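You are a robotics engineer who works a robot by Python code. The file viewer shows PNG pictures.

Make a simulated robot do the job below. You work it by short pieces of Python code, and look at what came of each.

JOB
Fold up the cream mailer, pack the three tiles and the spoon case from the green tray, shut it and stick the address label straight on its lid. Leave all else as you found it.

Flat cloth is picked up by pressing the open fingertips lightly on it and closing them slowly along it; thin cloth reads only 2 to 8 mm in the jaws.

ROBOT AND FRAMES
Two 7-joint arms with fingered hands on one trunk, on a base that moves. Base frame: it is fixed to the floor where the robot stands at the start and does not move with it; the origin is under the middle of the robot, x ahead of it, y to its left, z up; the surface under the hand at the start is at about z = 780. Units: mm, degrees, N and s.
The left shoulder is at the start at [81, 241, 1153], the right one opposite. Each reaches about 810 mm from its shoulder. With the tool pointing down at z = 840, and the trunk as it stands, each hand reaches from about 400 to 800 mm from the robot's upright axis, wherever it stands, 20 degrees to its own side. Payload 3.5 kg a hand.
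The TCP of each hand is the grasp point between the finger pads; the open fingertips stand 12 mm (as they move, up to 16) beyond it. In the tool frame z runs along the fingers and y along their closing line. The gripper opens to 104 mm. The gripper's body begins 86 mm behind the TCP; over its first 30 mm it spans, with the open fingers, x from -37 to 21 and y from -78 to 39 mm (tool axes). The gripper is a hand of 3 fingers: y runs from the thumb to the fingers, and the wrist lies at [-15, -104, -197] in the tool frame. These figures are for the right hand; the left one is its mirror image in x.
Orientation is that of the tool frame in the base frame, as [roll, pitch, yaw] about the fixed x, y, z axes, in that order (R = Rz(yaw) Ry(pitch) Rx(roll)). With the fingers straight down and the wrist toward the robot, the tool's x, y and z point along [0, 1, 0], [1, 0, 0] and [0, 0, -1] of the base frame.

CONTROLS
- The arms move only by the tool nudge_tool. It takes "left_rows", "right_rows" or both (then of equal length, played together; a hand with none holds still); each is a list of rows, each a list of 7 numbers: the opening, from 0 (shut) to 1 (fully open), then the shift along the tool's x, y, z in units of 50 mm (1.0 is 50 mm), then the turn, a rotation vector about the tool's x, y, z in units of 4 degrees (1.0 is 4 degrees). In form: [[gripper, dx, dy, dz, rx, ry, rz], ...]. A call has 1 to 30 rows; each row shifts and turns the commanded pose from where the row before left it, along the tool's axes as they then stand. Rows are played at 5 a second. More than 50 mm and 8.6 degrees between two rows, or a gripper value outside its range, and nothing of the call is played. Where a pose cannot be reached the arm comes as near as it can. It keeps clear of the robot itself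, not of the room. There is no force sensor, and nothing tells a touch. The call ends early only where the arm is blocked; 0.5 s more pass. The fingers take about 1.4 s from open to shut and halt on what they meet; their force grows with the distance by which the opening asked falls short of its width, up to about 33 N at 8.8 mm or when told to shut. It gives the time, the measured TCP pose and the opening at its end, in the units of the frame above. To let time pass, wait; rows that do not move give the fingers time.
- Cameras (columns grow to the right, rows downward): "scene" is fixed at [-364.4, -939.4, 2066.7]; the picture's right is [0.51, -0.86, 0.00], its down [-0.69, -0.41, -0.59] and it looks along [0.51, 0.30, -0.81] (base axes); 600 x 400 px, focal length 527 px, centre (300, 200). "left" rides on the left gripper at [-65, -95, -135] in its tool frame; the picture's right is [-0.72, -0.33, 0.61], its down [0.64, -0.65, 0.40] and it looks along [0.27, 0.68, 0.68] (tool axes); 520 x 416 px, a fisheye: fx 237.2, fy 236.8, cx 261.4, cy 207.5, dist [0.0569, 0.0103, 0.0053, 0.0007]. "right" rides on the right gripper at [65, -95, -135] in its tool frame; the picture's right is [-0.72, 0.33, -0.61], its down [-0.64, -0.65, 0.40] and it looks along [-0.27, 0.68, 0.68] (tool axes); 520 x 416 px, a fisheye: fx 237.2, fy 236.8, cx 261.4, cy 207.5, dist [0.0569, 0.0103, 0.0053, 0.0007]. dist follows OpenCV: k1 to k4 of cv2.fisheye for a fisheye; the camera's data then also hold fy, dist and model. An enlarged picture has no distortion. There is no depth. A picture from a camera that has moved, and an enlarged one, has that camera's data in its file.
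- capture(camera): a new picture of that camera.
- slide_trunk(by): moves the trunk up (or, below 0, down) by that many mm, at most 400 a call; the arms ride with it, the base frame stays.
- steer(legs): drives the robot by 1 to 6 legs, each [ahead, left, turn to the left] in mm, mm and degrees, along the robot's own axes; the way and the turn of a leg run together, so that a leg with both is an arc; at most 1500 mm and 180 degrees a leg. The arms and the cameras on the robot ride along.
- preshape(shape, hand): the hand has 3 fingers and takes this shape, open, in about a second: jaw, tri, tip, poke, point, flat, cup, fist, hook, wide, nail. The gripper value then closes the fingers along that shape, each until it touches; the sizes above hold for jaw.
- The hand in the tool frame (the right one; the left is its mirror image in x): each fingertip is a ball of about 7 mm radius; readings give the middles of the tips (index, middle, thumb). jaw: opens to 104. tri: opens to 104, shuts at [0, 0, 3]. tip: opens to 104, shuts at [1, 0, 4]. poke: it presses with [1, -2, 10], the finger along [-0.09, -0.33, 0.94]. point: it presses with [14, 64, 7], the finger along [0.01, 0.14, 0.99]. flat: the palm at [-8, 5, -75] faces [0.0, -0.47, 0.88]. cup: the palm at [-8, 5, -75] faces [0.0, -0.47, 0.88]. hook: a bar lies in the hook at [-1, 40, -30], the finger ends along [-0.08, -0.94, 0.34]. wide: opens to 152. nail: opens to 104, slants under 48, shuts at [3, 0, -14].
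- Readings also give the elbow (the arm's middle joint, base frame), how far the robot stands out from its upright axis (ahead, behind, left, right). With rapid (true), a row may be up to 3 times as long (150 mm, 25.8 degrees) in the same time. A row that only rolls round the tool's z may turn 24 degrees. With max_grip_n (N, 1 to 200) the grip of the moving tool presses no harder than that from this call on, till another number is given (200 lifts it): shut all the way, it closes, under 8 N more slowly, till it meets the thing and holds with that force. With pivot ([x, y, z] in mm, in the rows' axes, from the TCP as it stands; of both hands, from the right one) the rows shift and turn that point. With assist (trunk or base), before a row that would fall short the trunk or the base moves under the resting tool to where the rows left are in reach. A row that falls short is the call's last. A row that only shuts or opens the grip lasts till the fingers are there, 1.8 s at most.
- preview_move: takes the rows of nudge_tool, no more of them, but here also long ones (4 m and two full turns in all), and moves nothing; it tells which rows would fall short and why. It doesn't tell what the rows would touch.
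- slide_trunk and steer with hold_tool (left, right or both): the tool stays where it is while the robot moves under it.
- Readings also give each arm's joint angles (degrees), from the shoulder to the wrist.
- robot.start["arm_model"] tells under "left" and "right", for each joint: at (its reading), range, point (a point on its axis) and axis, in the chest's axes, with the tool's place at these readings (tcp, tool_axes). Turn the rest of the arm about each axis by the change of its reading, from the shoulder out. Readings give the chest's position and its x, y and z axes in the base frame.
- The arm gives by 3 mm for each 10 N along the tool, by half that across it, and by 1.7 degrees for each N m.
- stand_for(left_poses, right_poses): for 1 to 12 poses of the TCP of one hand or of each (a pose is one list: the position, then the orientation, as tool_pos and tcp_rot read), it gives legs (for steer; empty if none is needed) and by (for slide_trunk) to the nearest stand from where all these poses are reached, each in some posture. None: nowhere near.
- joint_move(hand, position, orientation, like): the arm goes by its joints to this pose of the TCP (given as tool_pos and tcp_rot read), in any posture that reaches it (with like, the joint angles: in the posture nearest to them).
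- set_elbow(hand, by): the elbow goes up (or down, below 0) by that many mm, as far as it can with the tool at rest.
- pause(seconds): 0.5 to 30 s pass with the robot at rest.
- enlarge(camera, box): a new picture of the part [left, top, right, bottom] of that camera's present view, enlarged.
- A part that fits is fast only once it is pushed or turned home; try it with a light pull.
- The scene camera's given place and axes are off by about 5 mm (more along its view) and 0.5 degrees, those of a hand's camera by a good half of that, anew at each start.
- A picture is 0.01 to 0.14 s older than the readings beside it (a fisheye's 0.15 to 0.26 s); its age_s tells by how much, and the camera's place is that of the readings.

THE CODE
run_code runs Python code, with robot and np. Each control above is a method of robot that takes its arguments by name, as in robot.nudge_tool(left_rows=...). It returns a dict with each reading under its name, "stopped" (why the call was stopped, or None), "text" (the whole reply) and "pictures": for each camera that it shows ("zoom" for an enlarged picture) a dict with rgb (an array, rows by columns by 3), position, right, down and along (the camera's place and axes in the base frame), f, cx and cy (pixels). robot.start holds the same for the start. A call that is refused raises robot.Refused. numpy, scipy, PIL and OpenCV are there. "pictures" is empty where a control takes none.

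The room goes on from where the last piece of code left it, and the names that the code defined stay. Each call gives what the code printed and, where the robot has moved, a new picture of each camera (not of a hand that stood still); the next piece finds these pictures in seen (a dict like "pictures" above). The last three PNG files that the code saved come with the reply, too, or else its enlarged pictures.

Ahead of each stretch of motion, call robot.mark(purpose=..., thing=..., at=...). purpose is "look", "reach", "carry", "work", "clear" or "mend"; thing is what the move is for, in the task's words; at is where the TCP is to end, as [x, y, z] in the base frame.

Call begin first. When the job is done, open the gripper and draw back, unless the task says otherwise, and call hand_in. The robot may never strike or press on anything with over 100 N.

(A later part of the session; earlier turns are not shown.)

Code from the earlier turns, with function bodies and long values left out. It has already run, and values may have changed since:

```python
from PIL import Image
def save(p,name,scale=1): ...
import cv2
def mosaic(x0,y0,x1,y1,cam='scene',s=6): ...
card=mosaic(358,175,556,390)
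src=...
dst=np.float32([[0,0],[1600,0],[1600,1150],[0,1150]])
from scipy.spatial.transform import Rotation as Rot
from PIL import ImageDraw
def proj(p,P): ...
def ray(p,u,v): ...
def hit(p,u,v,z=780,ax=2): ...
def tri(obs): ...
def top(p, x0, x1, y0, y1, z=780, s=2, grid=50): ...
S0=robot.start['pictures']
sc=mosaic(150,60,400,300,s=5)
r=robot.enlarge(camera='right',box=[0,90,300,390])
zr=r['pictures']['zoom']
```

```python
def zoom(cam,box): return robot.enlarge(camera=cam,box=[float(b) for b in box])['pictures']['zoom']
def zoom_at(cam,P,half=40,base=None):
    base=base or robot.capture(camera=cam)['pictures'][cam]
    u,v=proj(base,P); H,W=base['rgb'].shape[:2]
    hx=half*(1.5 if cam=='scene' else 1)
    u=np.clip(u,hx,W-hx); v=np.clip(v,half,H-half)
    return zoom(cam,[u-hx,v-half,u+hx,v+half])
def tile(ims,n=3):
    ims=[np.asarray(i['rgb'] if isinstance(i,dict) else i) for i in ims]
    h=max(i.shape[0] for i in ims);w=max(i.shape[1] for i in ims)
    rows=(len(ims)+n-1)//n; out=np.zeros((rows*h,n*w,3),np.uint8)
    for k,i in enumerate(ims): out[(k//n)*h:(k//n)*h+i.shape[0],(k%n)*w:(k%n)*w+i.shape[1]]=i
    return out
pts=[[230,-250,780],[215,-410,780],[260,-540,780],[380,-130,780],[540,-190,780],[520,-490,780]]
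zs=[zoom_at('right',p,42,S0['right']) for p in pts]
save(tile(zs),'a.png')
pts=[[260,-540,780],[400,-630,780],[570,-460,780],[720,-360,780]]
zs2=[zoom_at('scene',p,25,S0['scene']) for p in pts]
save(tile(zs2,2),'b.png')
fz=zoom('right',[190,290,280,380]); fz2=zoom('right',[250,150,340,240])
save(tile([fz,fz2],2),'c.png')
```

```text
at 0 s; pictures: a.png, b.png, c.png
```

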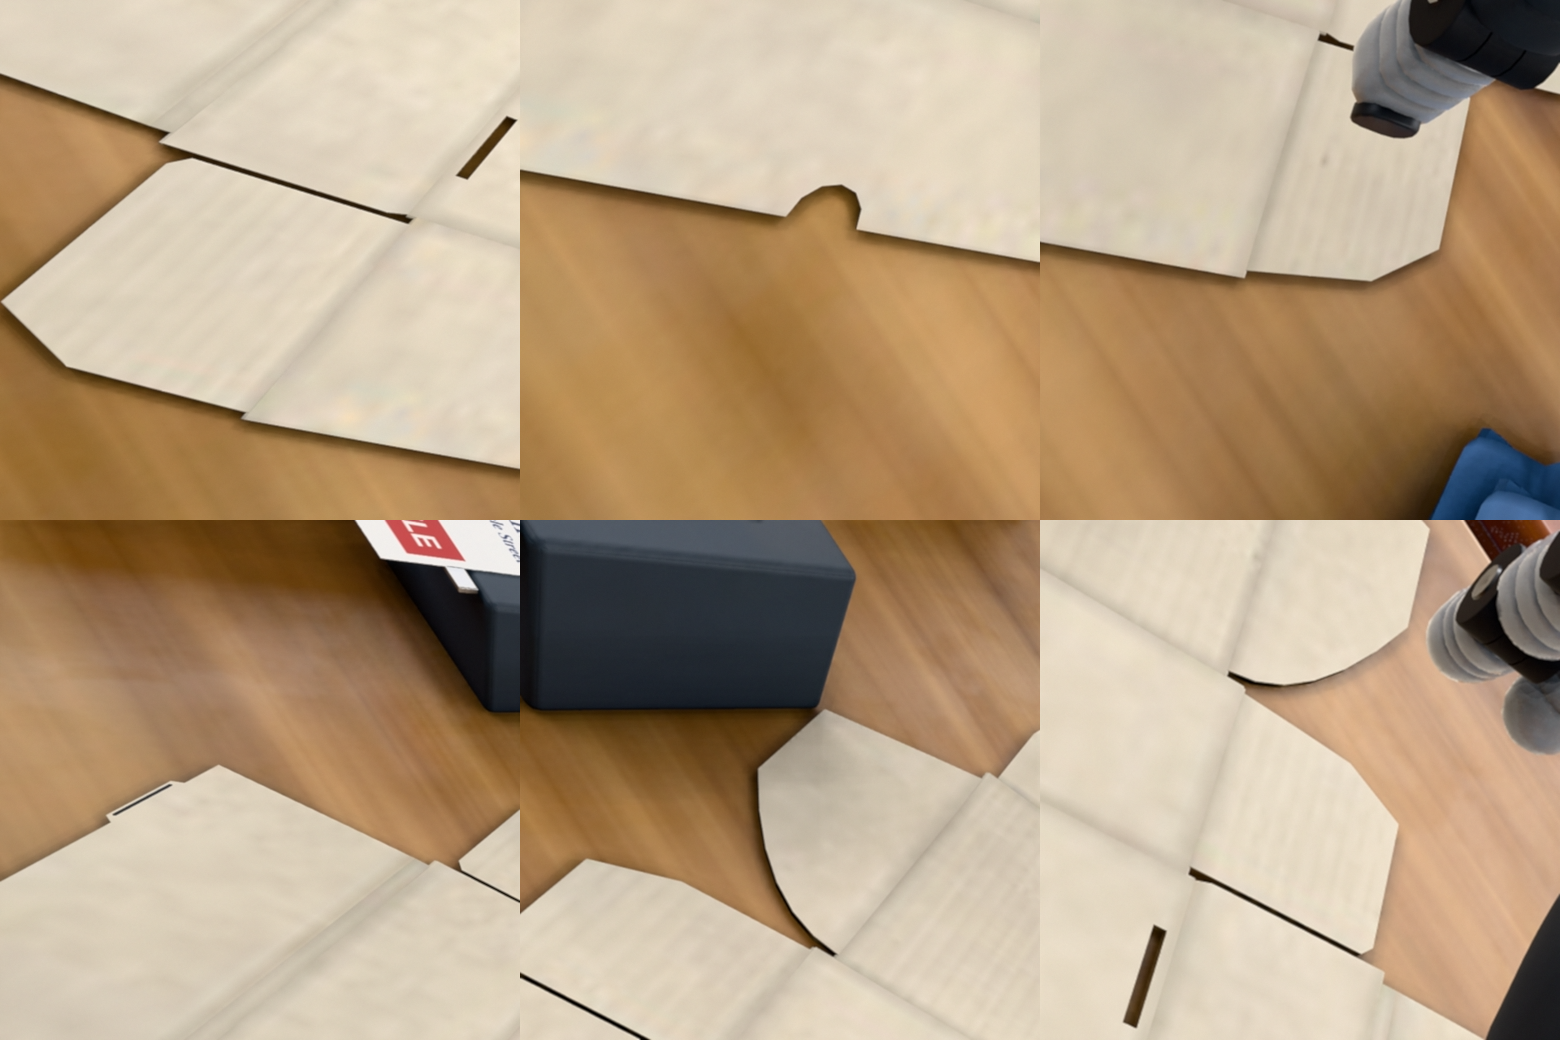

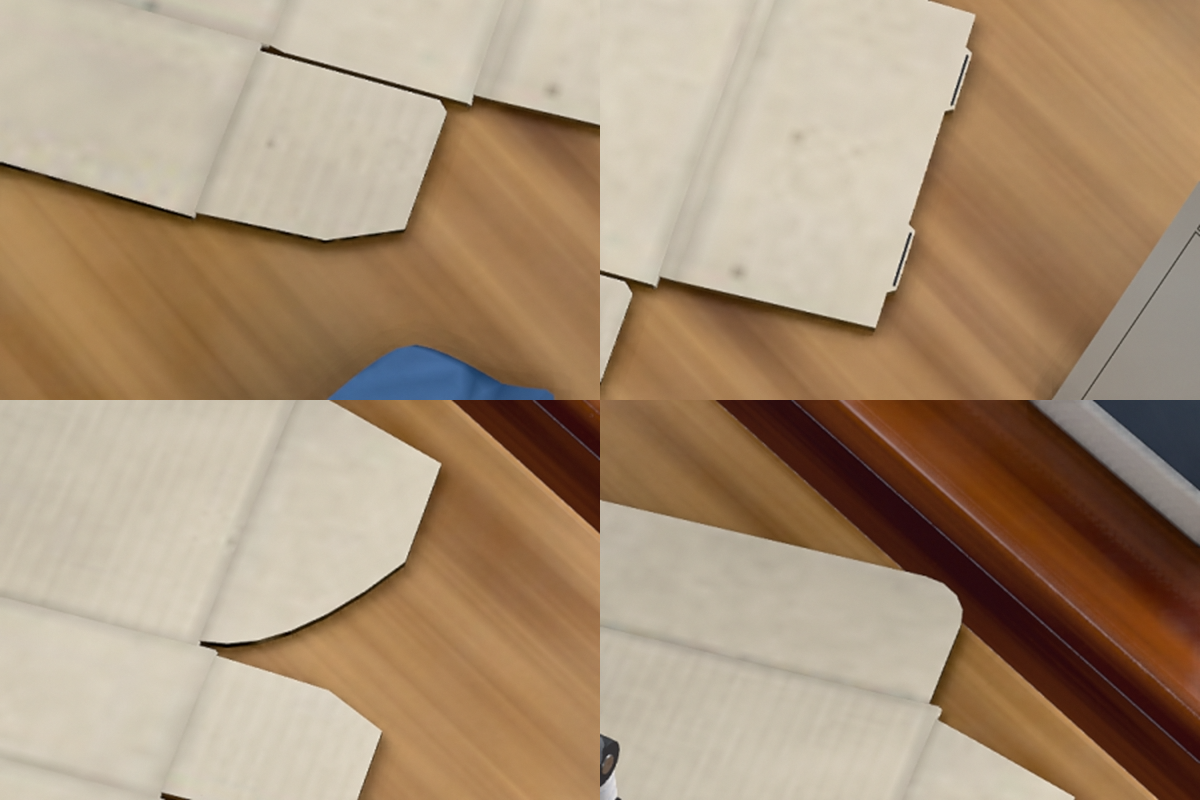

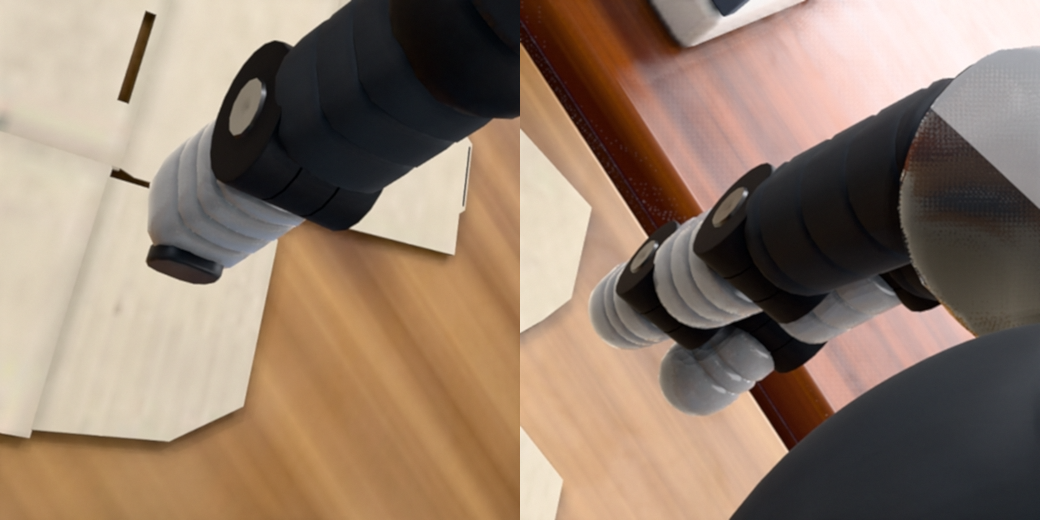

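```python
def gather(cam,pts,half,base=None):
    base=base or robot.capture(camera=cam)['pictures'][cam]
    return [zoom_at(cam,p,half,base) for p in pts]
def planeview(zs,o,ex,ey,W,H,s=3):
    # pixel (c,r) -> o+ex*c/s+ey*r/s
    C,Rr=np.meshgrid(np.arange(int(W*s))/s,np.arange(int(H*s))/s)
    P=np.asarray(o,float)+C[...,None]*np.asarray(ex,float)+Rr[...,None]*np.asarray(ey,float)
    out=np.zeros(C.shape+(3,),np.uint8);best=np.full(C.shape,0.5)
    for p in zs:
        uv=proj(p,P).astype(np.float32);h,w=p['rgb'].shape[:2]
        sc_=np.minimum(np.minimum(uv[...,0],w-1-uv[...,0]),np.minimum(uv[...,1],h-1-uv[...,1]))
        sc_[((P-p['position'])@p['along'])<=0]=-1
        m=sc_>best
        im=cv2.remap(np.asarray(p['rgb']),uv[...,0],uv[...,1],cv2.INTER_CUBIC)
        out[m]=im[m];best[m]=sc_[m]
    return out
# provisional blank frame: u ahead (to the lid), v left
BF=dict(c=np.array([362.,-371.]),a=12.4)
def B(u,v,z=0,F=None):
    F=F or BF; a=np.radians(F['a'])
    return np.array([F['c'][0]+u*np.cos(a)-v*np.sin(a),F['c'][1]+u*np.sin(a)+v*np.cos(a),ZT+z])
ZT=780.
def toB(P,F=None):
    F=F or BF; a=np.radians(F['a']);d=np.asarray(P[:2])-F['c']
    return np.array([d[0]*np.cos(a)+d[1]*np.sin(a),-d[0]*np.sin(a)+d[1]*np.cos(a),P[2]-ZT])
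def btop(zs,u0=-180,u1=400,v0=-300,v1=300,z=2,s=2.5,grid=50,F=None):
    o=B(u1,v1,z,F); im=planeview(zs,o,B(u1,v1-1,z,F)-o,B(u1-1,v1,z,F)-o,v1-v0,u1-u0,s)
    if grid:
        im=Image.fromarray(im);d=ImageDraw.Draw(im)
        for x in range(int(np.ceil(u0/grid))*grid,int(u1)+1,grid):
            for y in range(int(np.ceil(v0/grid))*grid,int(v1)+1,grid):
                c=((v1-y)*s,(u1-x)*s); d.line([c[0]-3,c[1],c[0]+3,c[1]],fill=(255,0,0)); d.line([c[0],c[1]-3,c[0],c[1]+3],fill=(255,0,0))
            d.text((2,(u1-x)*s),str(x),fill=(0,255,255))
        for y in range(int(np.ceil(v0/grid))*grid,int(v1)+1,grid): d.text(((v1-y)*s,2),str(y),fill=(0,255,255))
        im=np.array(im)
    return im
gp=[B(u,v) for u in (-130,-30,70,190,320) for v in (-240,-120,0,120,240)]
Zr=gather('right',gp,45,S0['right']); Zl=gather('left',gp[2::1],45,S0['left']); Zs=gather('scene',gp[::2],33,S0['scene'])
Tr,Tl,Ts=btop(Zr),btop(Zl),btop(Zs)
save(Tr,'a.png');save(Tl,'b.png');save(Ts,'c.png')
```

```text
at 0 s; pictures: a.png, b.png, c.png
```

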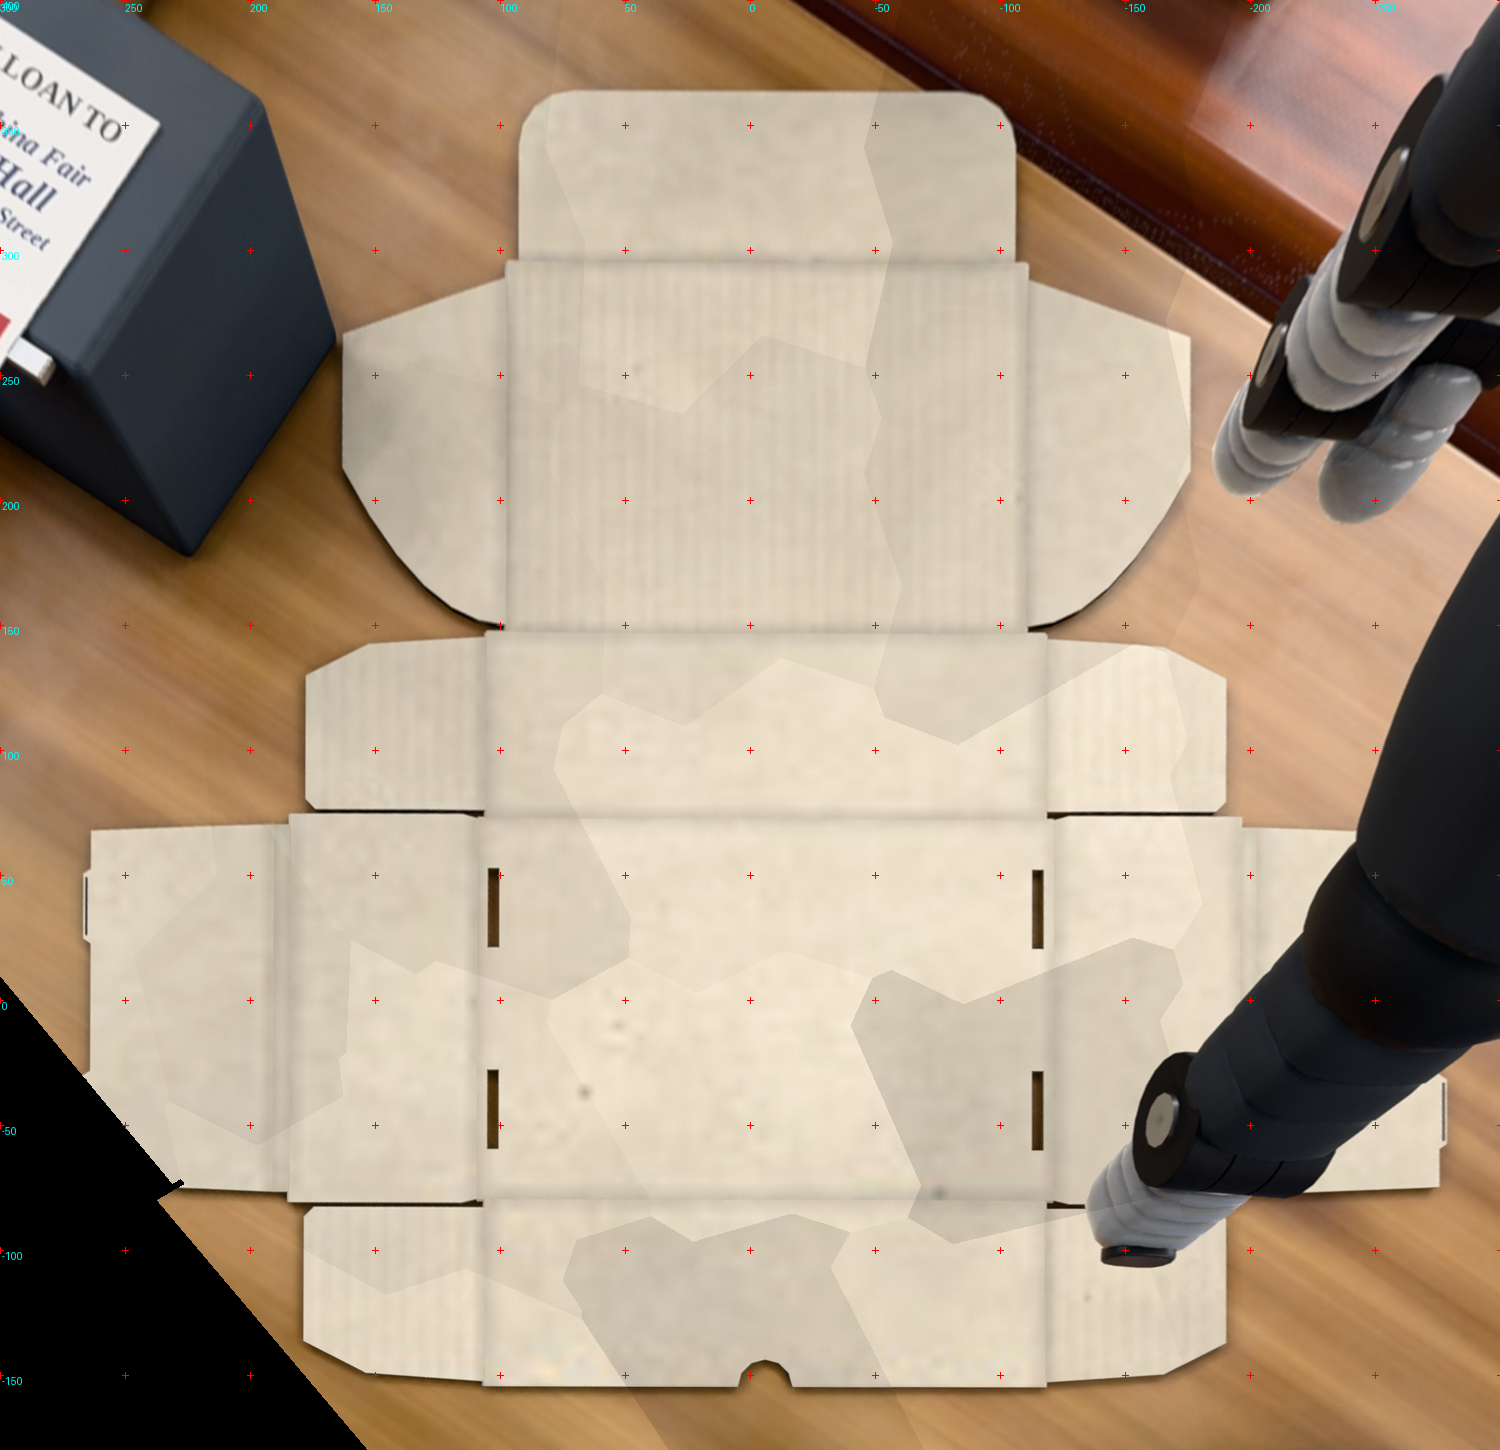

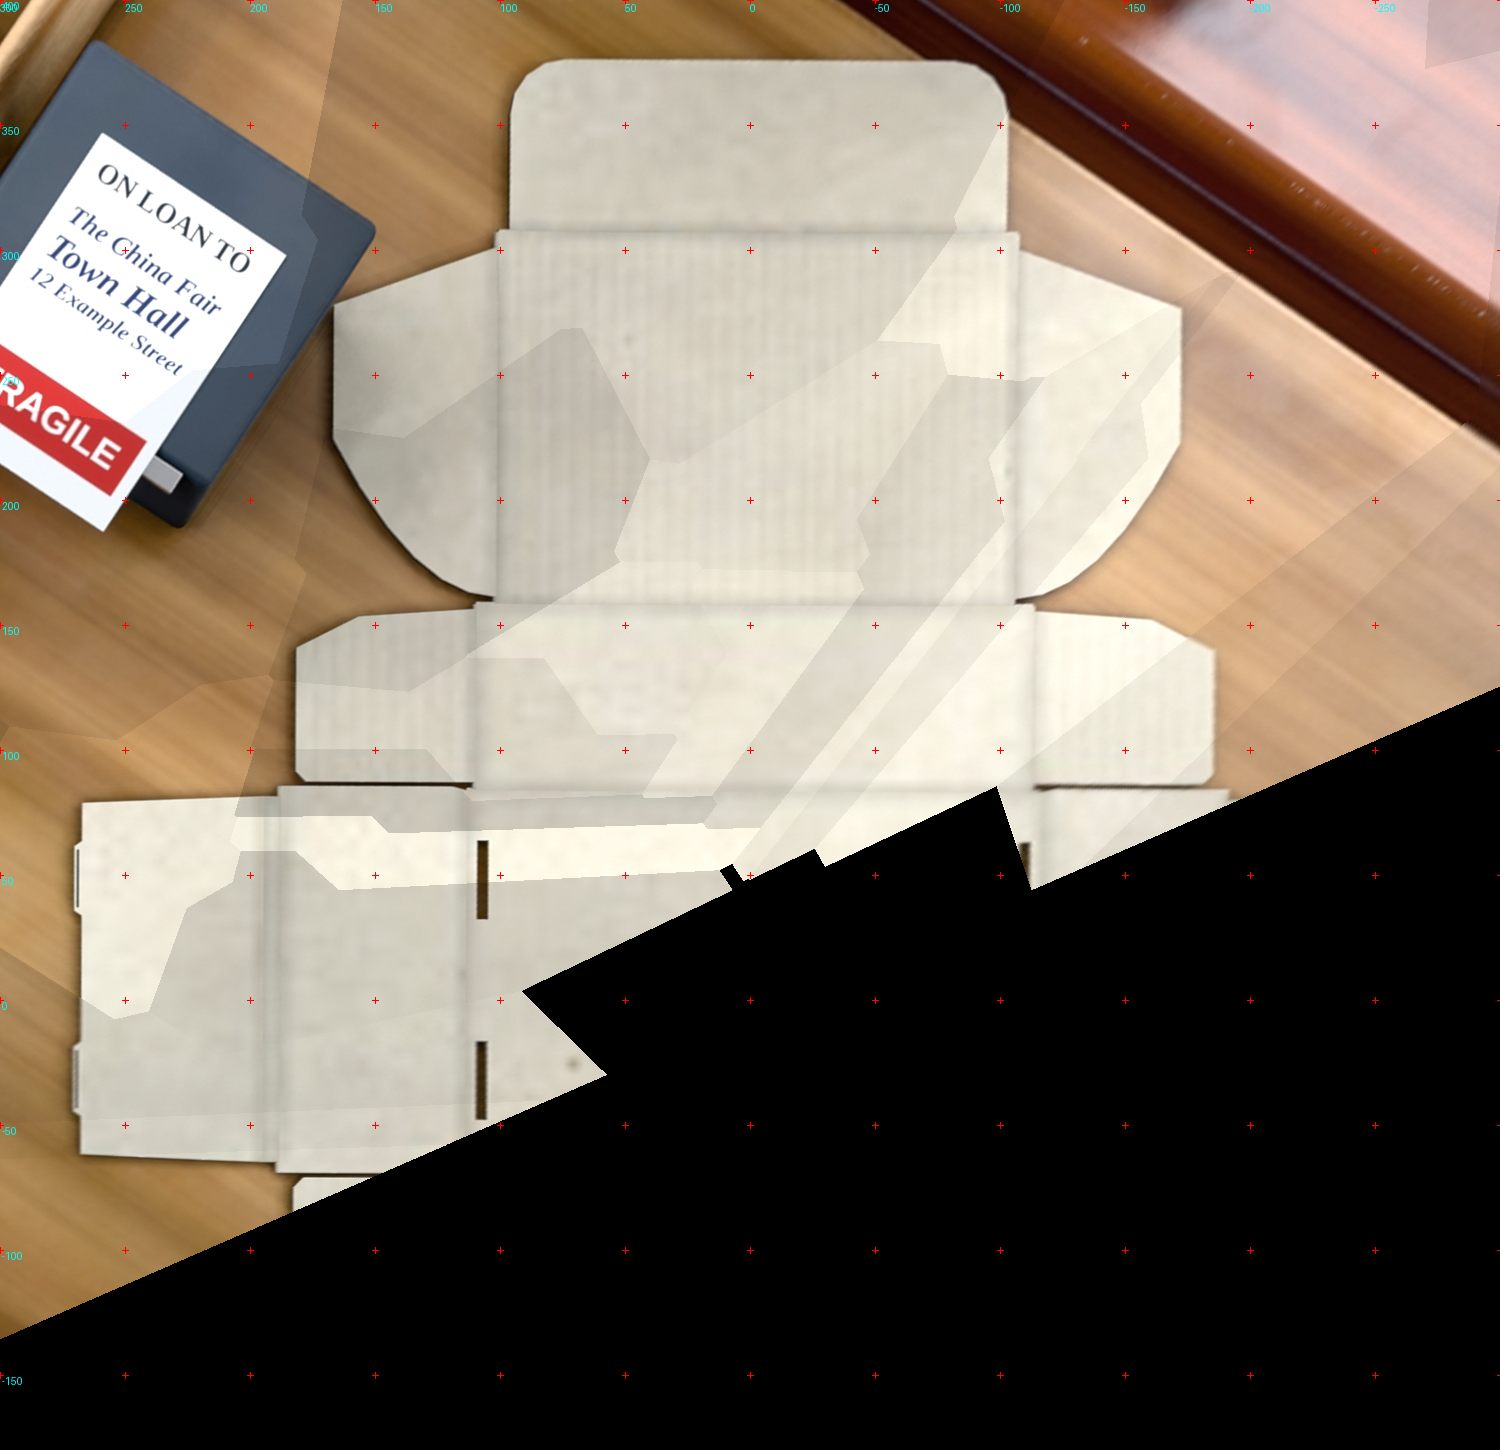

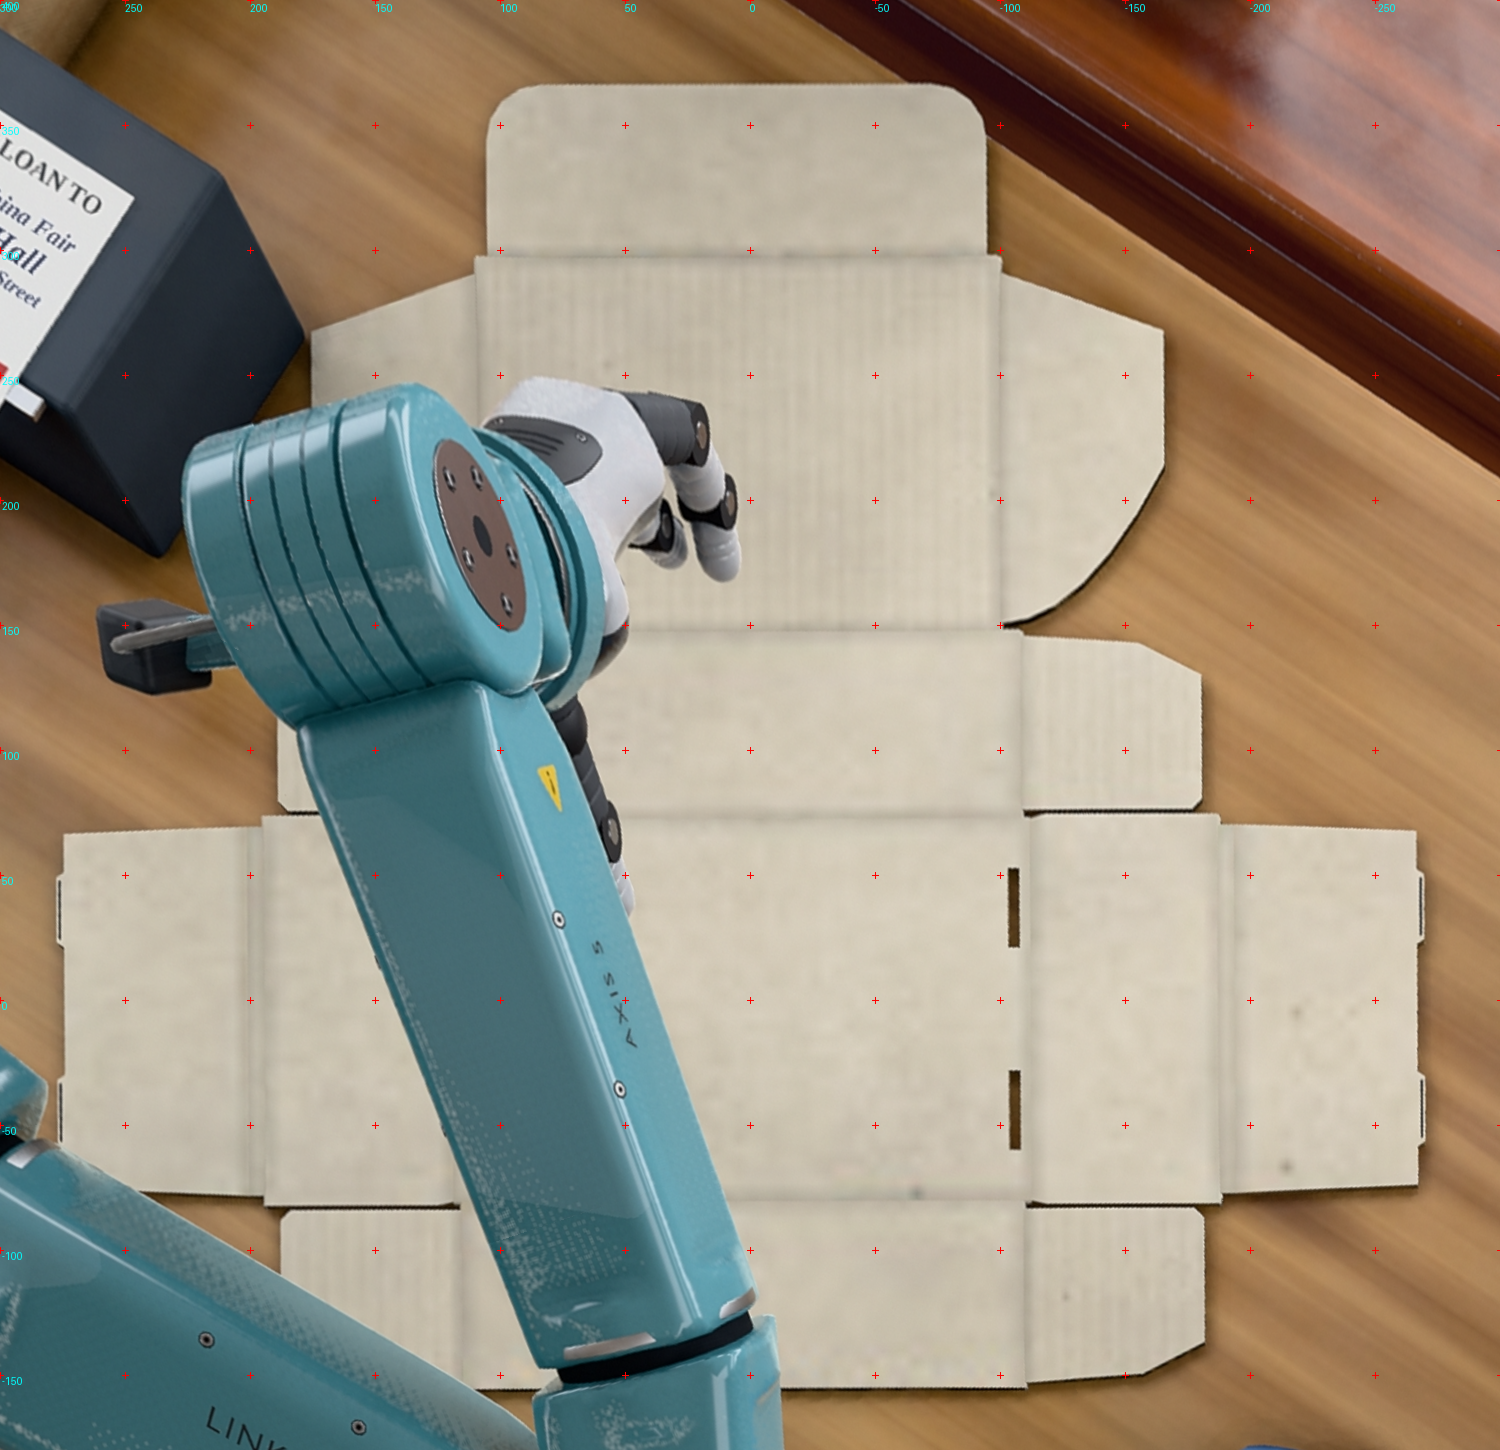

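```python
from scipy.optimize import least_squares
BF=dict(c=B(0,-2)[:2],a=12.4)
AM=robot.start['arm_model']
def fk(h,q):
    m=AM[h];R=np.eye(3);t=np.zeros(3);pts=[]
    for i in range(7):
        a=np.array(m['axis'][i]);a/=np.linalg.norm(a);p=np.array(m['point'][i])
        pts.append(R@p+t)
        Ri=Rot.from_rotvec(a*np.radians(q[i]-m['at'][i])).as_matrix()
        t=t+R@(p-Ri@p);R=R@Ri
    return R@np.array(m['tcp'])+t,R@np.array(m['tool_axes']).T,np.array(pts)
def chest(st): return np.array(st['chest position']),np.array(st['chest axes']).T
for h in ('left','right'):
    p,R,pts=fk(h,robot.start[h+'_joint angles']);c,C=chest(robot.start)
    print(h,c+C@p,(c+pts@C.T).round(0).tolist())
def ik(h,P,R,c,C,q0=None,n=6,seed=0):
    lo,hi=np.array(AM[h]['range']).T; Pc=C.T@(P-c);Rc=C.T@R; rng=np.random.default_rng(seed);out=[]
    mid=(lo+hi)/2
    for k in range(n):
        qi=np.clip(q0,lo+1,hi-1) if (q0 is not None and k==0) else mid+(hi-lo)*rng.uniform(-.35,.35,7)
        ref=qi.copy() if q0 is not None else mid
        def f(q):
            p,r,_=fk(h,q)
            return np.r_[p-Pc,200*Rot.from_matrix(Rc.T@r).as_rotvec(),0.6*(q-ref)/(hi-lo)]
        s=least_squares(f,qi,bounds=(lo,hi),max_nfev=60)
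        e=np.linalg.norm(s.fun[:6]); out.append((round(e,1),s.x.round(0),c+C@fk(h,s.x)[2][3]))
    out.sort(key=lambda o:(o[0]>2,o[0] if o[0]>2 else np.linalg.norm((o[1]-mid)/(hi-lo))))
    return out
def ori(psi,tau=0,rho=0,F=None):
    # psi: heading of tool y in the blank frame; tau>0 tips the fingers toward -y; rho: lean about the closing line
    a=(F or BF)['a']+psi
    R0=np.array([[0,1,0],[1,0,0],[0,0,-1.]]).T
    return Rot.from_euler('z',a,degrees=True).as_matrix()@R0@Rot.from_euler('y',rho,degrees=True).as_matrix()@Rot.from_euler('x',tau,degrees=True).as_matrix()
print(ori(-12.4,45).round(2))
# card
s=S0['scene']
bl,br=hit(s,361,262),hit(s,473.5,384); print('card bottom',bl,br)
e=(br-bl)/np.linalg.norm(br-bl)
d=ray(s,417,179.2);t=((bl-s['position'])@e)/(d@e);tl=s['position']+t*d
d=ray(s,556,304);t=((br-s['position'])@e)/(d@e);tr=s['position']+t*d
print('card top',tl,tr,'inB',toB(bl),toB(tl),toB(br),toB(tr))
# label corners from the three top views
def tp(px,py,F0=dict(c=np.array([362.,-371.]),a=12.4)): return B(400-py/2.5,300-px/2.5,2,F0)
def tri2(lst):
    A=np.zeros((3,3));b=np.zeros(3)
    for c,P in lst:
        d=P-c;d/=np.linalg.norm(d);M=np.eye(3)-np.outer(d,d);A+=M;b+=M@c
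    return np.linalg.solve(A,b)
X=tri2([(S0['right']['position'],tp(160-12,123-8)),(S0['left']['position'],tp(286-1,255+20)),(s['position'],tp(134+16,197-8))]);print('label far right',X,toB(X))
```

```text
left [ 474.36373713   -4.80890834 1156.74374831] [[83.0, 174.0, 1153.0], [83.0, 241.0, 1153.0], [171.0, 253.0, 1170.0], [377.0, 258.0, 1224.0], [393.0, 179.0, 1271.0], [370.0, 10.0, 1354.0], [403.0, 10.0, 1310.0]]
right [ 320.55490617 -426.37507582 1018.79899009] [[83.0, -173.0, 1153.0], [83.0, -240.0, 1153.0], [55.0, -318.0, 1115.0], [10.0, -512.0, 1040.0], [83.0, -508.0, 1098.0], [216.0, -442.0, 1216.0], [249.0, -442.0, 1172.0]]
[[ 0.    0.71 -0.71]
 [ 1.    0.    0.  ]
 [ 0.   -0.71 -0.71]]
card bottom [ 353.25113498 -714.33472549  780.        ] [  189.44875941 -1099.00731473   780.        ]
card top [ 493.01857011 -773.85089208 1036.98934676] [  354.52342488 -1169.29987809   998.22086585] inB [ -82.27086854 -331.44681819    0.        ] [  41.45588727 -419.58761412  256.98934676] [-324.85490218 -671.97171562    0.        ] [-178.72534915 -776.07187592  218.22086585]
label far right [ 571.36904536 -118.19276209  855.14364516] [258.77158749 203.95089058  75.14364516]
at 0 s; pictures: none, as the robot has not moved
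```

```python
TF=dict(c=np.array([0.,0.]),a=-22.3)
gp=[B(a,b,0,TF) for a in (150,330,510,700) for b in (200,0,-200,-400,-600,-800)]
Zs2=gather('scene',gp,50,S0['scene'])
Zl2=gather('left',[B(a,b,0,TF) for a in (150,300,450,600) for b in (300,150,0)],60,S0['left'])
save(btop(Zs2,50,900,-1000,350,z=0,s=1.2,F=TF),'a.png')
save(btop(Zl2,50,900,-300,400,z=0,s=1.2,F=TF),'b.png')
print(toB(B(0,0),TF))
```

```text
[ 476.84271229 -207.53396385    0.        ]
at 0 s; pictures: a.png, b.png
```

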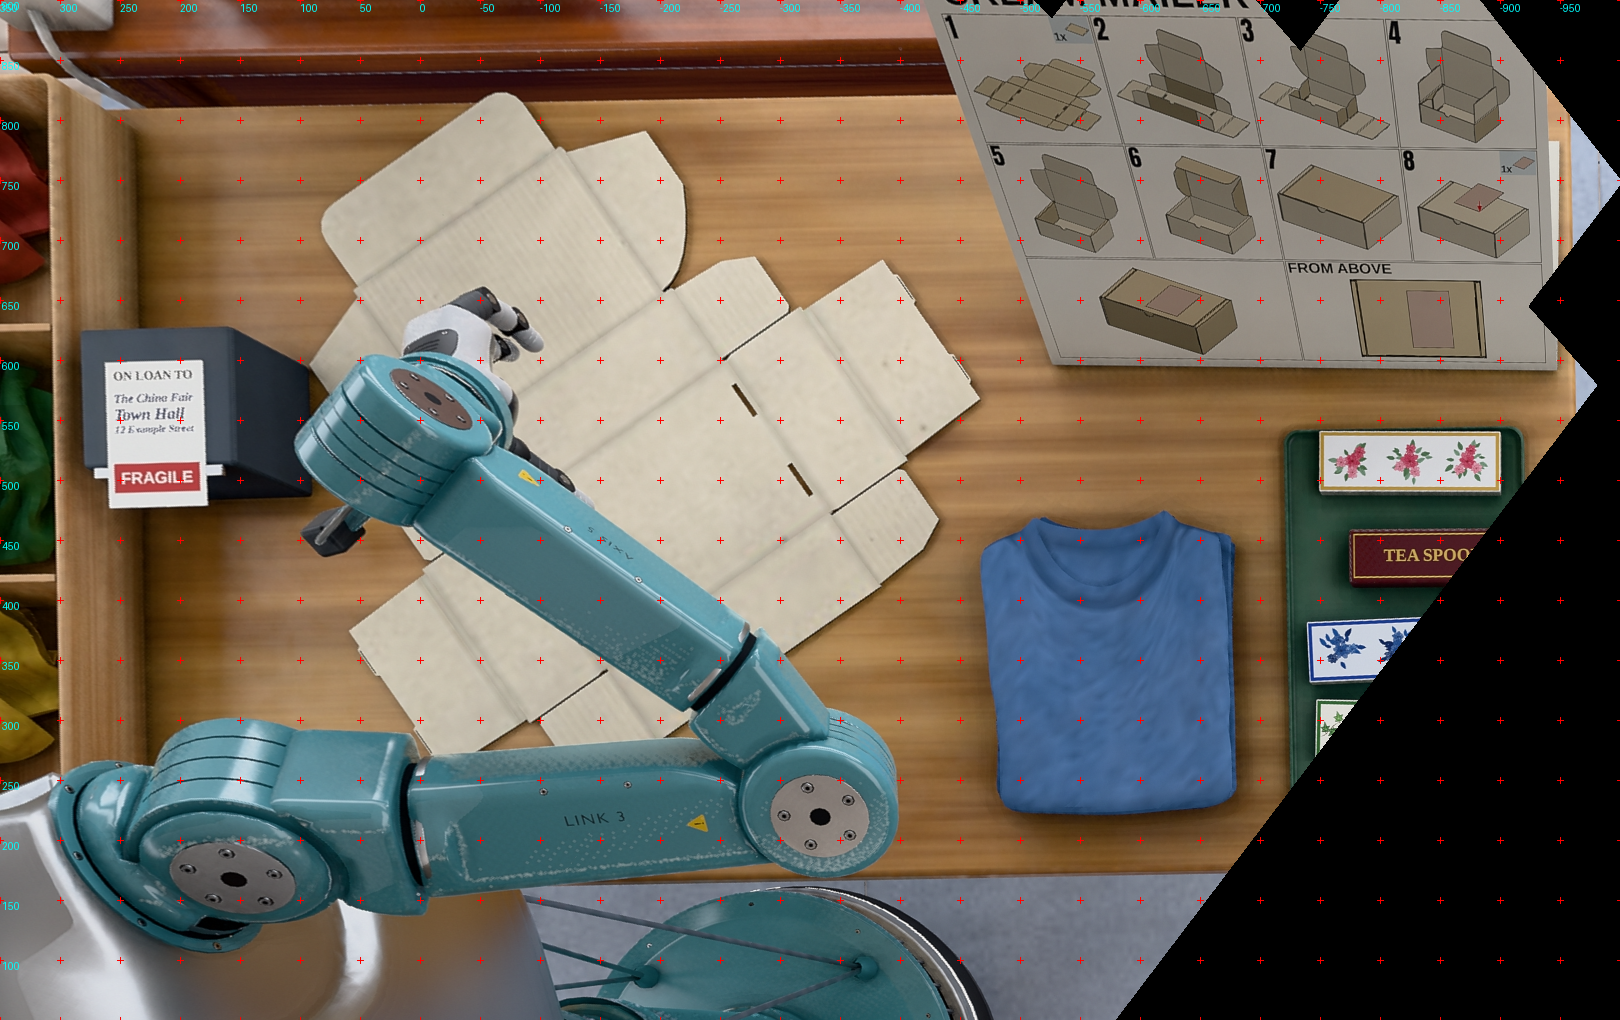

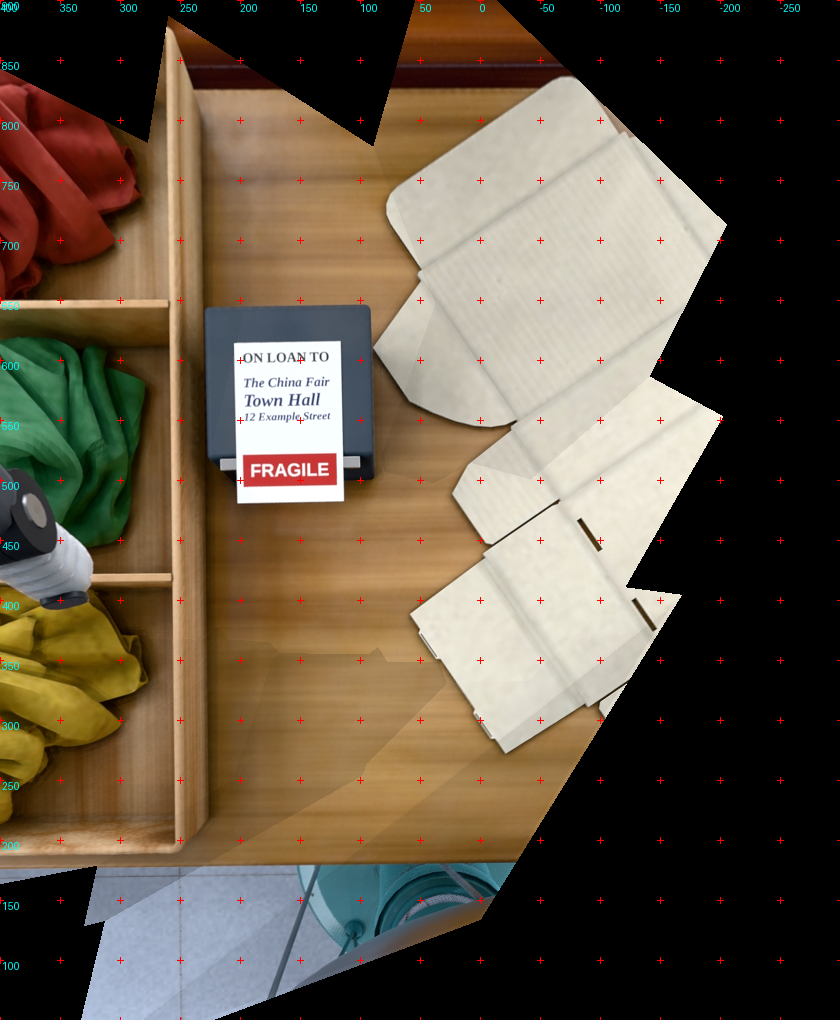

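```python
from scipy.spatial.transform import Slerp
TF=dict(c=np.array([0.,0.]),a=-21.6)
ST=robot.start; CMD={}; LOG=[]
def Rm(rpy): return Rot.from_euler('xyz',rpy,degrees=True).as_matrix()
def meas(h,st=None):
    st=st or ST; return np.array(st[h+'_tool_pos'],float),Rm(st[h+'_tcp_rot'])
def sync(h,g=None):
    p,R=meas(h); CMD[h]=[p,R,CMD[h][2] if (g is None and h in CMD) else (1.0 if g is None else g)]
sync('left');sync('right')
def tips(h,st=None):
    st=st or ST;p,R=meas(h,st); return p+np.array(st[h+'_fingertips'])@R.T
def upd(r):
    global ST
    ST=r; LOG.append({k:v for k,v in r.items() if k!='pictures'})
    if r.get('stopped'): print('STOPPED:',r['stopped'],'|',r['text'][:600])
    return r
def ang(R1,R2): return np.degrees(np.linalg.norm(Rot.from_matrix(R1.T@R2).as_rotvec()))
def path(start,wps,v=40,w=7.5,ease=True,n=None,blend=0,gv=0.2):
    """start,wps: (P,R,g[,speed]); samples a flowing path, one pose a row"""
    pts=[start]+list(wps);cost=[0]
    for a,b in zip(pts[:-1],pts[1:]):
        vv=b[3] if len(b)>3 else v
        cost.append(cost[-1]+max(np.linalg.norm(b[0]-a[0])/vv,ang(a[1],b[1])/w,abs(b[2]-a[2])/gv,1e-3))
    cost=np.array(cost);T=cost[-1]
    N=n or max(1,int(np.ceil(T+(1.5 if ease and T>1.5 else 0))))
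    if ease and N>=4:
        wt=np.ones(N);wt[0]=wt[-1]=0.45;wt[1]=wt[-2]=0.82;s=np.cumsum(wt)/wt.sum()*T
    else: s=np.arange(1,N+1)/N*T
    sl=Slerp(cost,Rot.from_matrix([p[1] for p in pts]));Ps=np.array([p[0] for p in pts]);gs=[p[2] for p in pts]
    out=[]
    for t in np.minimum(s,T):
        ts=[t]
        if blend and t<T-1e-6:
            b=min(blend,t,T-t);ts=np.linspace(t-b,t+b,9)
        P=np.array([np.interp(ts,cost,Ps[:,k]).mean() for k in range(3)])
        out.append((P,sl(t).as_matrix(),float(np.interp(t,cost,gs))))
    return out
def rows_of(start,poses):
    p,R=start[0],start[1];rows=[]
    for P,Q,g in [x[:3] for x in poses]:
        rows.append([float(np.clip(g,0,1))]+(R.T@(P-p)/50).tolist()+(np.degrees(Rot.from_matrix(R.T@Q).as_rotvec())/4).tolist());p,R=P,Q
    return rows
def pad(L,R):
    n=max(len(L or []),len(R or []))
    return [None if not X else list(X)+[X[-1]]*(n-len(X)) for X in (L,R)]+[n]
def preview(L=None,R=None):
    L,R,n=pad(L,R);kw={}
    idx=sorted(set(np.linspace(0,n-1,min(n,30)).round().astype(int)))
    for h,X in (('left',L),('right',R)):
        if X: kw[h+'_rows']=rows_of(CMD[h],[X[i] for i in idx])
    r=robot.preview_move(**kw);print('preview:',r['text'][:700]);return r
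def play(L=None,R=None,**opt):
    L,R,n=pad(L,R);k=int(np.ceil(n/30));m=int(np.ceil(n/k))
    for i in range(0,n,m):
        kw=dict(opt)
        for h,X in (('left',L),('right',R)):
            if X: kw[h+'_rows']=rows_of(CMD[h],X[i:i+m])
        r=upd(robot.nudge_tool(**kw))
        for h,X in (('left',L),('right',R)):
            if X: CMD[h]=list(X[i:i+m][-1][:3])
        if r['stopped']: return r
    return r
def rep(F=None):
    for h in ('left','right'):
        p,R=meas(h)
        print(h,'tcpB',toB(p,F).round(1),'err',(toB(p,F)-toB(CMD[h][0],F)).round(1),'%.1fdeg'%ang(R,CMD[h][1]),'w',ST[h+'_width'],'q',np.round(ST[h+'_joint angles']).astype(int).tolist())
        print('   tips',[toB(t,F).round(1).tolist() for t in tips(h)],'tool',ST[h+'_fingertips'])
def mark(purpose,thing,at): robot.mark(purpose=purpose,thing=thing,at=[float(round(x)) for x in at])
# drag path clearance
outl=[(-151,112.8),(-146,160),(-133,184.5),(-79,184.5),(-77,190),(-71,270),(-55,273),(55,273),(71,270),(77,190),(79,184.5),(133,184.5),(146,160),(152,105),(175,140),(215,170),(270,170),(292,105),(367,99)]
outl=outl+[(u,-v) for u,v in outl[::-1]]
O=np.array(outl);O=np.concatenate([np.linspace(O[i],O[i+1],6) for i in range(len(O)-1)])
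def boxd(P,lo,hi): return np.linalg.norm(np.maximum(0,np.maximum(lo-P,P-hi)),axis=1).min()
c0=toB(B(0,0),TF)[:2];print(c0,[toB(B(a,b,0,dict(c=np.zeros(2),a=-22.3)),TF).round(0) for a,b in ((490,90),(595,90),(445,-467),(168,-130))])
c1=np.array([301,-130.])
def dragpose(s,k1,k2): 
    return c0+(c1-c0)*np.array([s,s+k1*s*(1-s)]),34*(1-(s+k2*s*(1-s)))
for k1,k2 in ((0,0),(.5,0),(.5,.5),(1,.5),(.5,.25),(0,.3)):
    ds=[]
    for s in np.linspace(0,1,11):
        c,a=dragpose(s,k1,k2);a=np.radians(a);P=c+O@np.array([[np.cos(a),np.sin(a)],[-np.sin(a),np.cos(a)]])
        ds.append((round(boxd(P,np.array([490,84]),np.array([600,210]))),round(boxd(P,np.array([220,-680]),np.array([462,-472])))))
    print(k1,k2,ds)
```

```text
[ 474.27168274 -213.34406334] [array([491.,  84.,   0.]), array([596.,  83.,   0.]), array([ 439., -472.,    0.]), array([ 166., -132.,    0.])]
0 0 [(6, 32), (6, 40), (6, 34), (8, 9), (11, 14), (14, 21), (19, 30), (24, 39), (30, 48), (37, 58), (44, 69)]
0.5 0 [(6, 32), (3, 44), (2, 37), (1, 17), (1, 24), (4, 32), (9, 40), (15, 47), (23, 54), (33, 62), (44, 69)]
0.5 0.5 [(6, 32), (11, 45), (13, 26), (16, 15), (19, 23), (22, 32), (26, 40), (30, 48), (35, 56), (40, 63), (44, 69)]
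1 0.5 [(6, 32), (7, 49), (7, 28), (9, 23), (10, 33), (12, 42), (17, 50), (22, 57), (29, 62), (36, 67), (44, 69)]
0.5 0.25 [(6, 32), (7, 45), (8, 32), (9, 15), (11, 23), (13, 32), (17, 40), (23, 48), (29, 55), (36, 62), (44, 69)]
0 0.3 [(6, 32), (11, 41), (15, 27), (18, 7), (21, 13), (25, 21), (28, 30), (33, 39), (37, 48), (41, 59), (44, 69)]
at 0 s; pictures: none, as the robot has not moved
```

```python
mark('reach','cream mailer',B(-150+473,-135,376,TF))
r=upd(robot.steer(legs=[[-172,-100,-21.6]]))
print(r['text'])
sync('left');sync('right')
print(toB(np.r_[ST['robot x, y, heading'][:2],780],TF))
```

```text
t: 1.9
left_tool_pos: [253.6, -241.8, 1156.6]
left_tcp_rot: [180.0, 0.0, 68.8]
left_width: 104.1
left_shape: jaw
left_fingertips: [[-6.1, 58.4, 3.1], [10.8, 58.7, 4.2], [0.1, -59.2, 2.0]]
left_joint angles: [111.0, 8.1, -62.6, 99.3, 66.0, -115.2, 79.5]
left_elbow: [255.6, 38.2, 1224.3]
right_tool_pos: [-42.8, -579.8, 1018.6]
right_tcp_rot: [180.0, 0.0, 68.8]
right_width: 103.6
right_shape: jaw
right_fingertips: [[6.5, 58.1, 2.7], [-11.5, 59.3, 3.2], [-0.1, -59.8, 2.2]]
right_joint angles: [-26.6, 58.6, 72.1, 140.8, 81.8, -94.3, 20.4]
right_elbow: [-362.8, -547.1, 1041.7]
trunk travel left (down, up): [-250.0, 504.0]
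robot x, y, heading: [-187.3, -69.3, -21.1]
stands out: [549.0, 240.0, 318.0, 578.0]
chest position: [-128.7, -87.0, 1156.0]
chest axes: [[0.9184, -0.357, -0.1707], [0.3623, 0.932, 0.0002], [0.159, -0.0621, 0.9853]]
[-148.63610431 -133.38323919    0.        ]
at 2 s; pictures: scene, right, left
```

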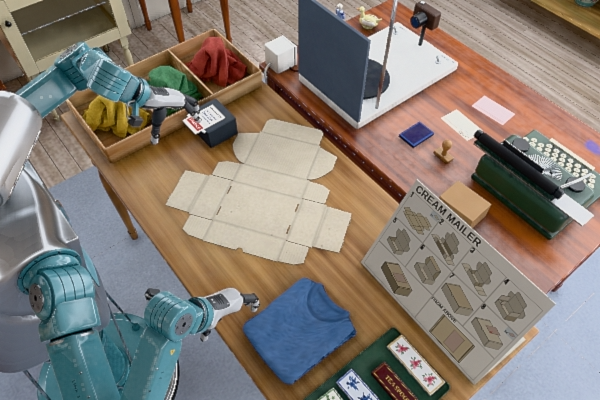

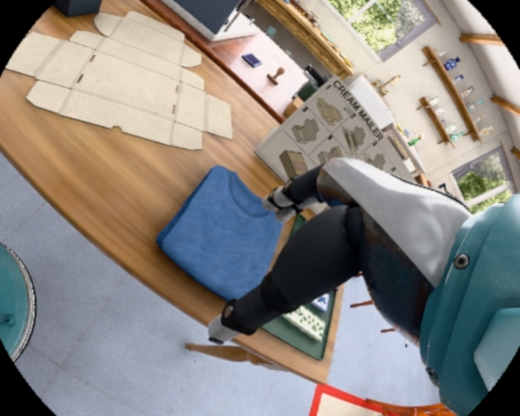

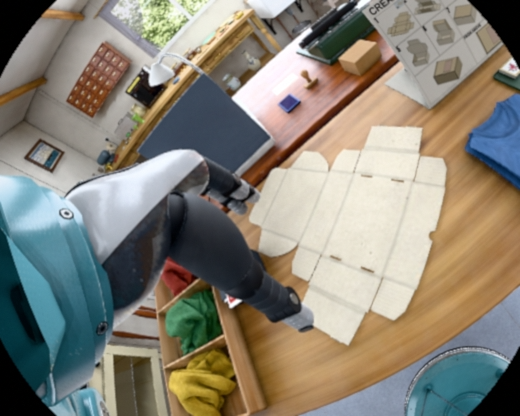

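```python
S1=dict(seen)
gp=[B(u,v) for u in (-110,20,150,300) for v in (-200,0,200)]
Zr1=gather('right',gp,40,S1['right']); Zl1=gather('left',gp,45,S1['left']); Zs1=gather('scene',gp,40,S1['scene'])
# outline model (half), blank frame
half=[(-150.9,12),(-150.9,112.8),(-148.6,113),(-146,160),(-133,184.5),(-82.5,184.5),(-79,181),None,(-77.5,190.4),(-73.6,190.6),(-71.3,269.8),(71.3,269.8),(73.6,190.6),(77.5,190.4),None,(79,181),(82.5,184.5),(133,184.5),(146,160),(148.6,113),None,(216,169.8),(269,169.8),(291.5,104.6),None,(299,99.5),(345,99.5),None,(367,80),(367,0)]
segs=[(a,b) for a,b in zip(half[:-1],half[1:]) if a and b and np.hypot(a[0]-b[0],a[1]-b[1])>20]
EP=[];EN=[]
for a,b in segs:
    a,b=np.array(a,float),np.array(b,float);L=np.linalg.norm(b-a);t=(b-a)/L;n=np.array([-t[1],t[0]])
    for s in np.arange(5,L-4,6):
        p=a+t*s
        if abs(p[1]-269.8)<.1 and 21<abs(p[0])<59: continue
        for sg in (1,-1): EP.append(p*[1,sg]);EN.append(n*[1,sg])
EP=np.array(EP);EN=np.array(EN)
from scipy.ndimage import map_coordinates, gaussian_filter1d
def sample(zs,P):
    out=np.full(P.shape[:-1]+(3,),np.nan);best=np.full(P.shape[:-2],1.0)
    for p in zs:
        uv=proj(p,P);h,w=p['rgb'].shape[:2]
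        s_=np.minimum(np.minimum(uv[...,0],w-1-uv[...,0]),np.minimum(uv[...,1],h-1-uv[...,1])).min(-1)
        m=s_>best
        im=np.stack([map_coordinates(p['rgb'][...,k].astype(float),[uv[...,1],uv[...,0]],order=1) for k in range(3)],-1)
        out[m]=im[m];best[m]=s_[m]
    return out
def edges(zs,F,rng=16,EP_=None,EN_=None):
    ep=EP if EP_ is None else EP_;en=EN if EN_ is None else EN_
    ds=np.arange(-rng,rng,.2);Q=ep[:,None]+ds[None,:,None]*en[:,None]
    P=np.array([[B(q[0],q[1],2,F) for q in row] for row in Q]);I=sample(zs,P)[...,2]
    g=gaussian_filter1d(np.nan_to_num(I),2,axis=1,order=1);k=g.argmin(1);ar=np.arange(len(k))
    ok=~np.isnan(I).any(1)&(g[ar,k]<-5)&(I[ar,np.maximum(k-8,0)]>130)
    return P[ar,k],ok
def fitF(zs,F,rng=16,EP_=None,EN_=None):
    ep=EP if EP_ is None else EP_;en=EN if EN_ is None else EN_
    for rr in (rng,4):
        P,ok=edges(zs,F,rr,ep,en)
        f=lambda x:np.array([(toB(p,dict(c=x[:2],a=x[2]))[:2]-e)@n for p,e,n in zip(P[ok],ep[ok],en[ok])])
        s=least_squares(f,np.r_[F['c'],F['a']],loss='cauchy',f_scale=1 if rr>5 else .5);F=dict(c=s.x[:2],a=s.x[2])
    return F,P,ok,np.median(abs(s.fun))
VIEWS=[]
for nm,zs,st in (('right',Zr,robot.start),('left',Zl,robot.start),('right',Zr1,ST),('left',Zl1,ST),('scene',Zs1,ST)):
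    F,P,ok,e=fitF(zs,BF);print(nm,toB(np.r_[F['c'],780]).round(1),round(F['a'],2),ok.sum(),round(e,2))
    VIEWS.append(dict(cam=nm,p={k:v for k,v in zs[0].items() if k!='rgb'},P=P[ok],ep=EP[ok],en=EN[ok],blank=0))
for h in ('left','right'):
    for st,pp in ((robot.start,S0),(ST,S1)):
        p,R=meas(h,st);print(h,(R.T@(pp[h]['position']-p)).round(1))
# fingertips overlay
ims=[]
for h in ('left','right'):
    for cam,half_ in ((h,40),('scene',22)):
      for T in ([tips(h)[0],tips(h)[2]] if cam!='scene' else [meas(h)[0]]):
        z=zoom_at(cam,T,half_ if cam!='scene' else 33,S1[cam]);im=Image.fromarray(z['rgb']);d=ImageDraw.Draw(im)
        for t in tips(h):
            u,v=proj(z,t);rr=7*z['f']/((t-z['position'])@z['along']);d.ellipse([u-rr,v-rr,u+rr,v+rr],outline=(255,0,0))
        ims.append(np.array(im))
save(tile(ims),'a.png')
```

```text
right [-3.5 -3.9  0. ] 12.27 217 0.21
left [ 8.8 -0.2  0. ] 12.25 145 0.39
right [-5.3 -2.8  0. ] 12.08 200 0.22
left [ 3.8 -8.9  0. ] 12.06 198 0.5
scene [-3.7  5.8  0. ] 12.58 242 0.52
left [ -63.8  -96.4 -134.6]
left [ -67.1  -97.  -134.9]
right [  63.4  -96.5 -134.1]
right [  64.2  -97.2 -134.6]
at 2 s; pictures: a.png
```

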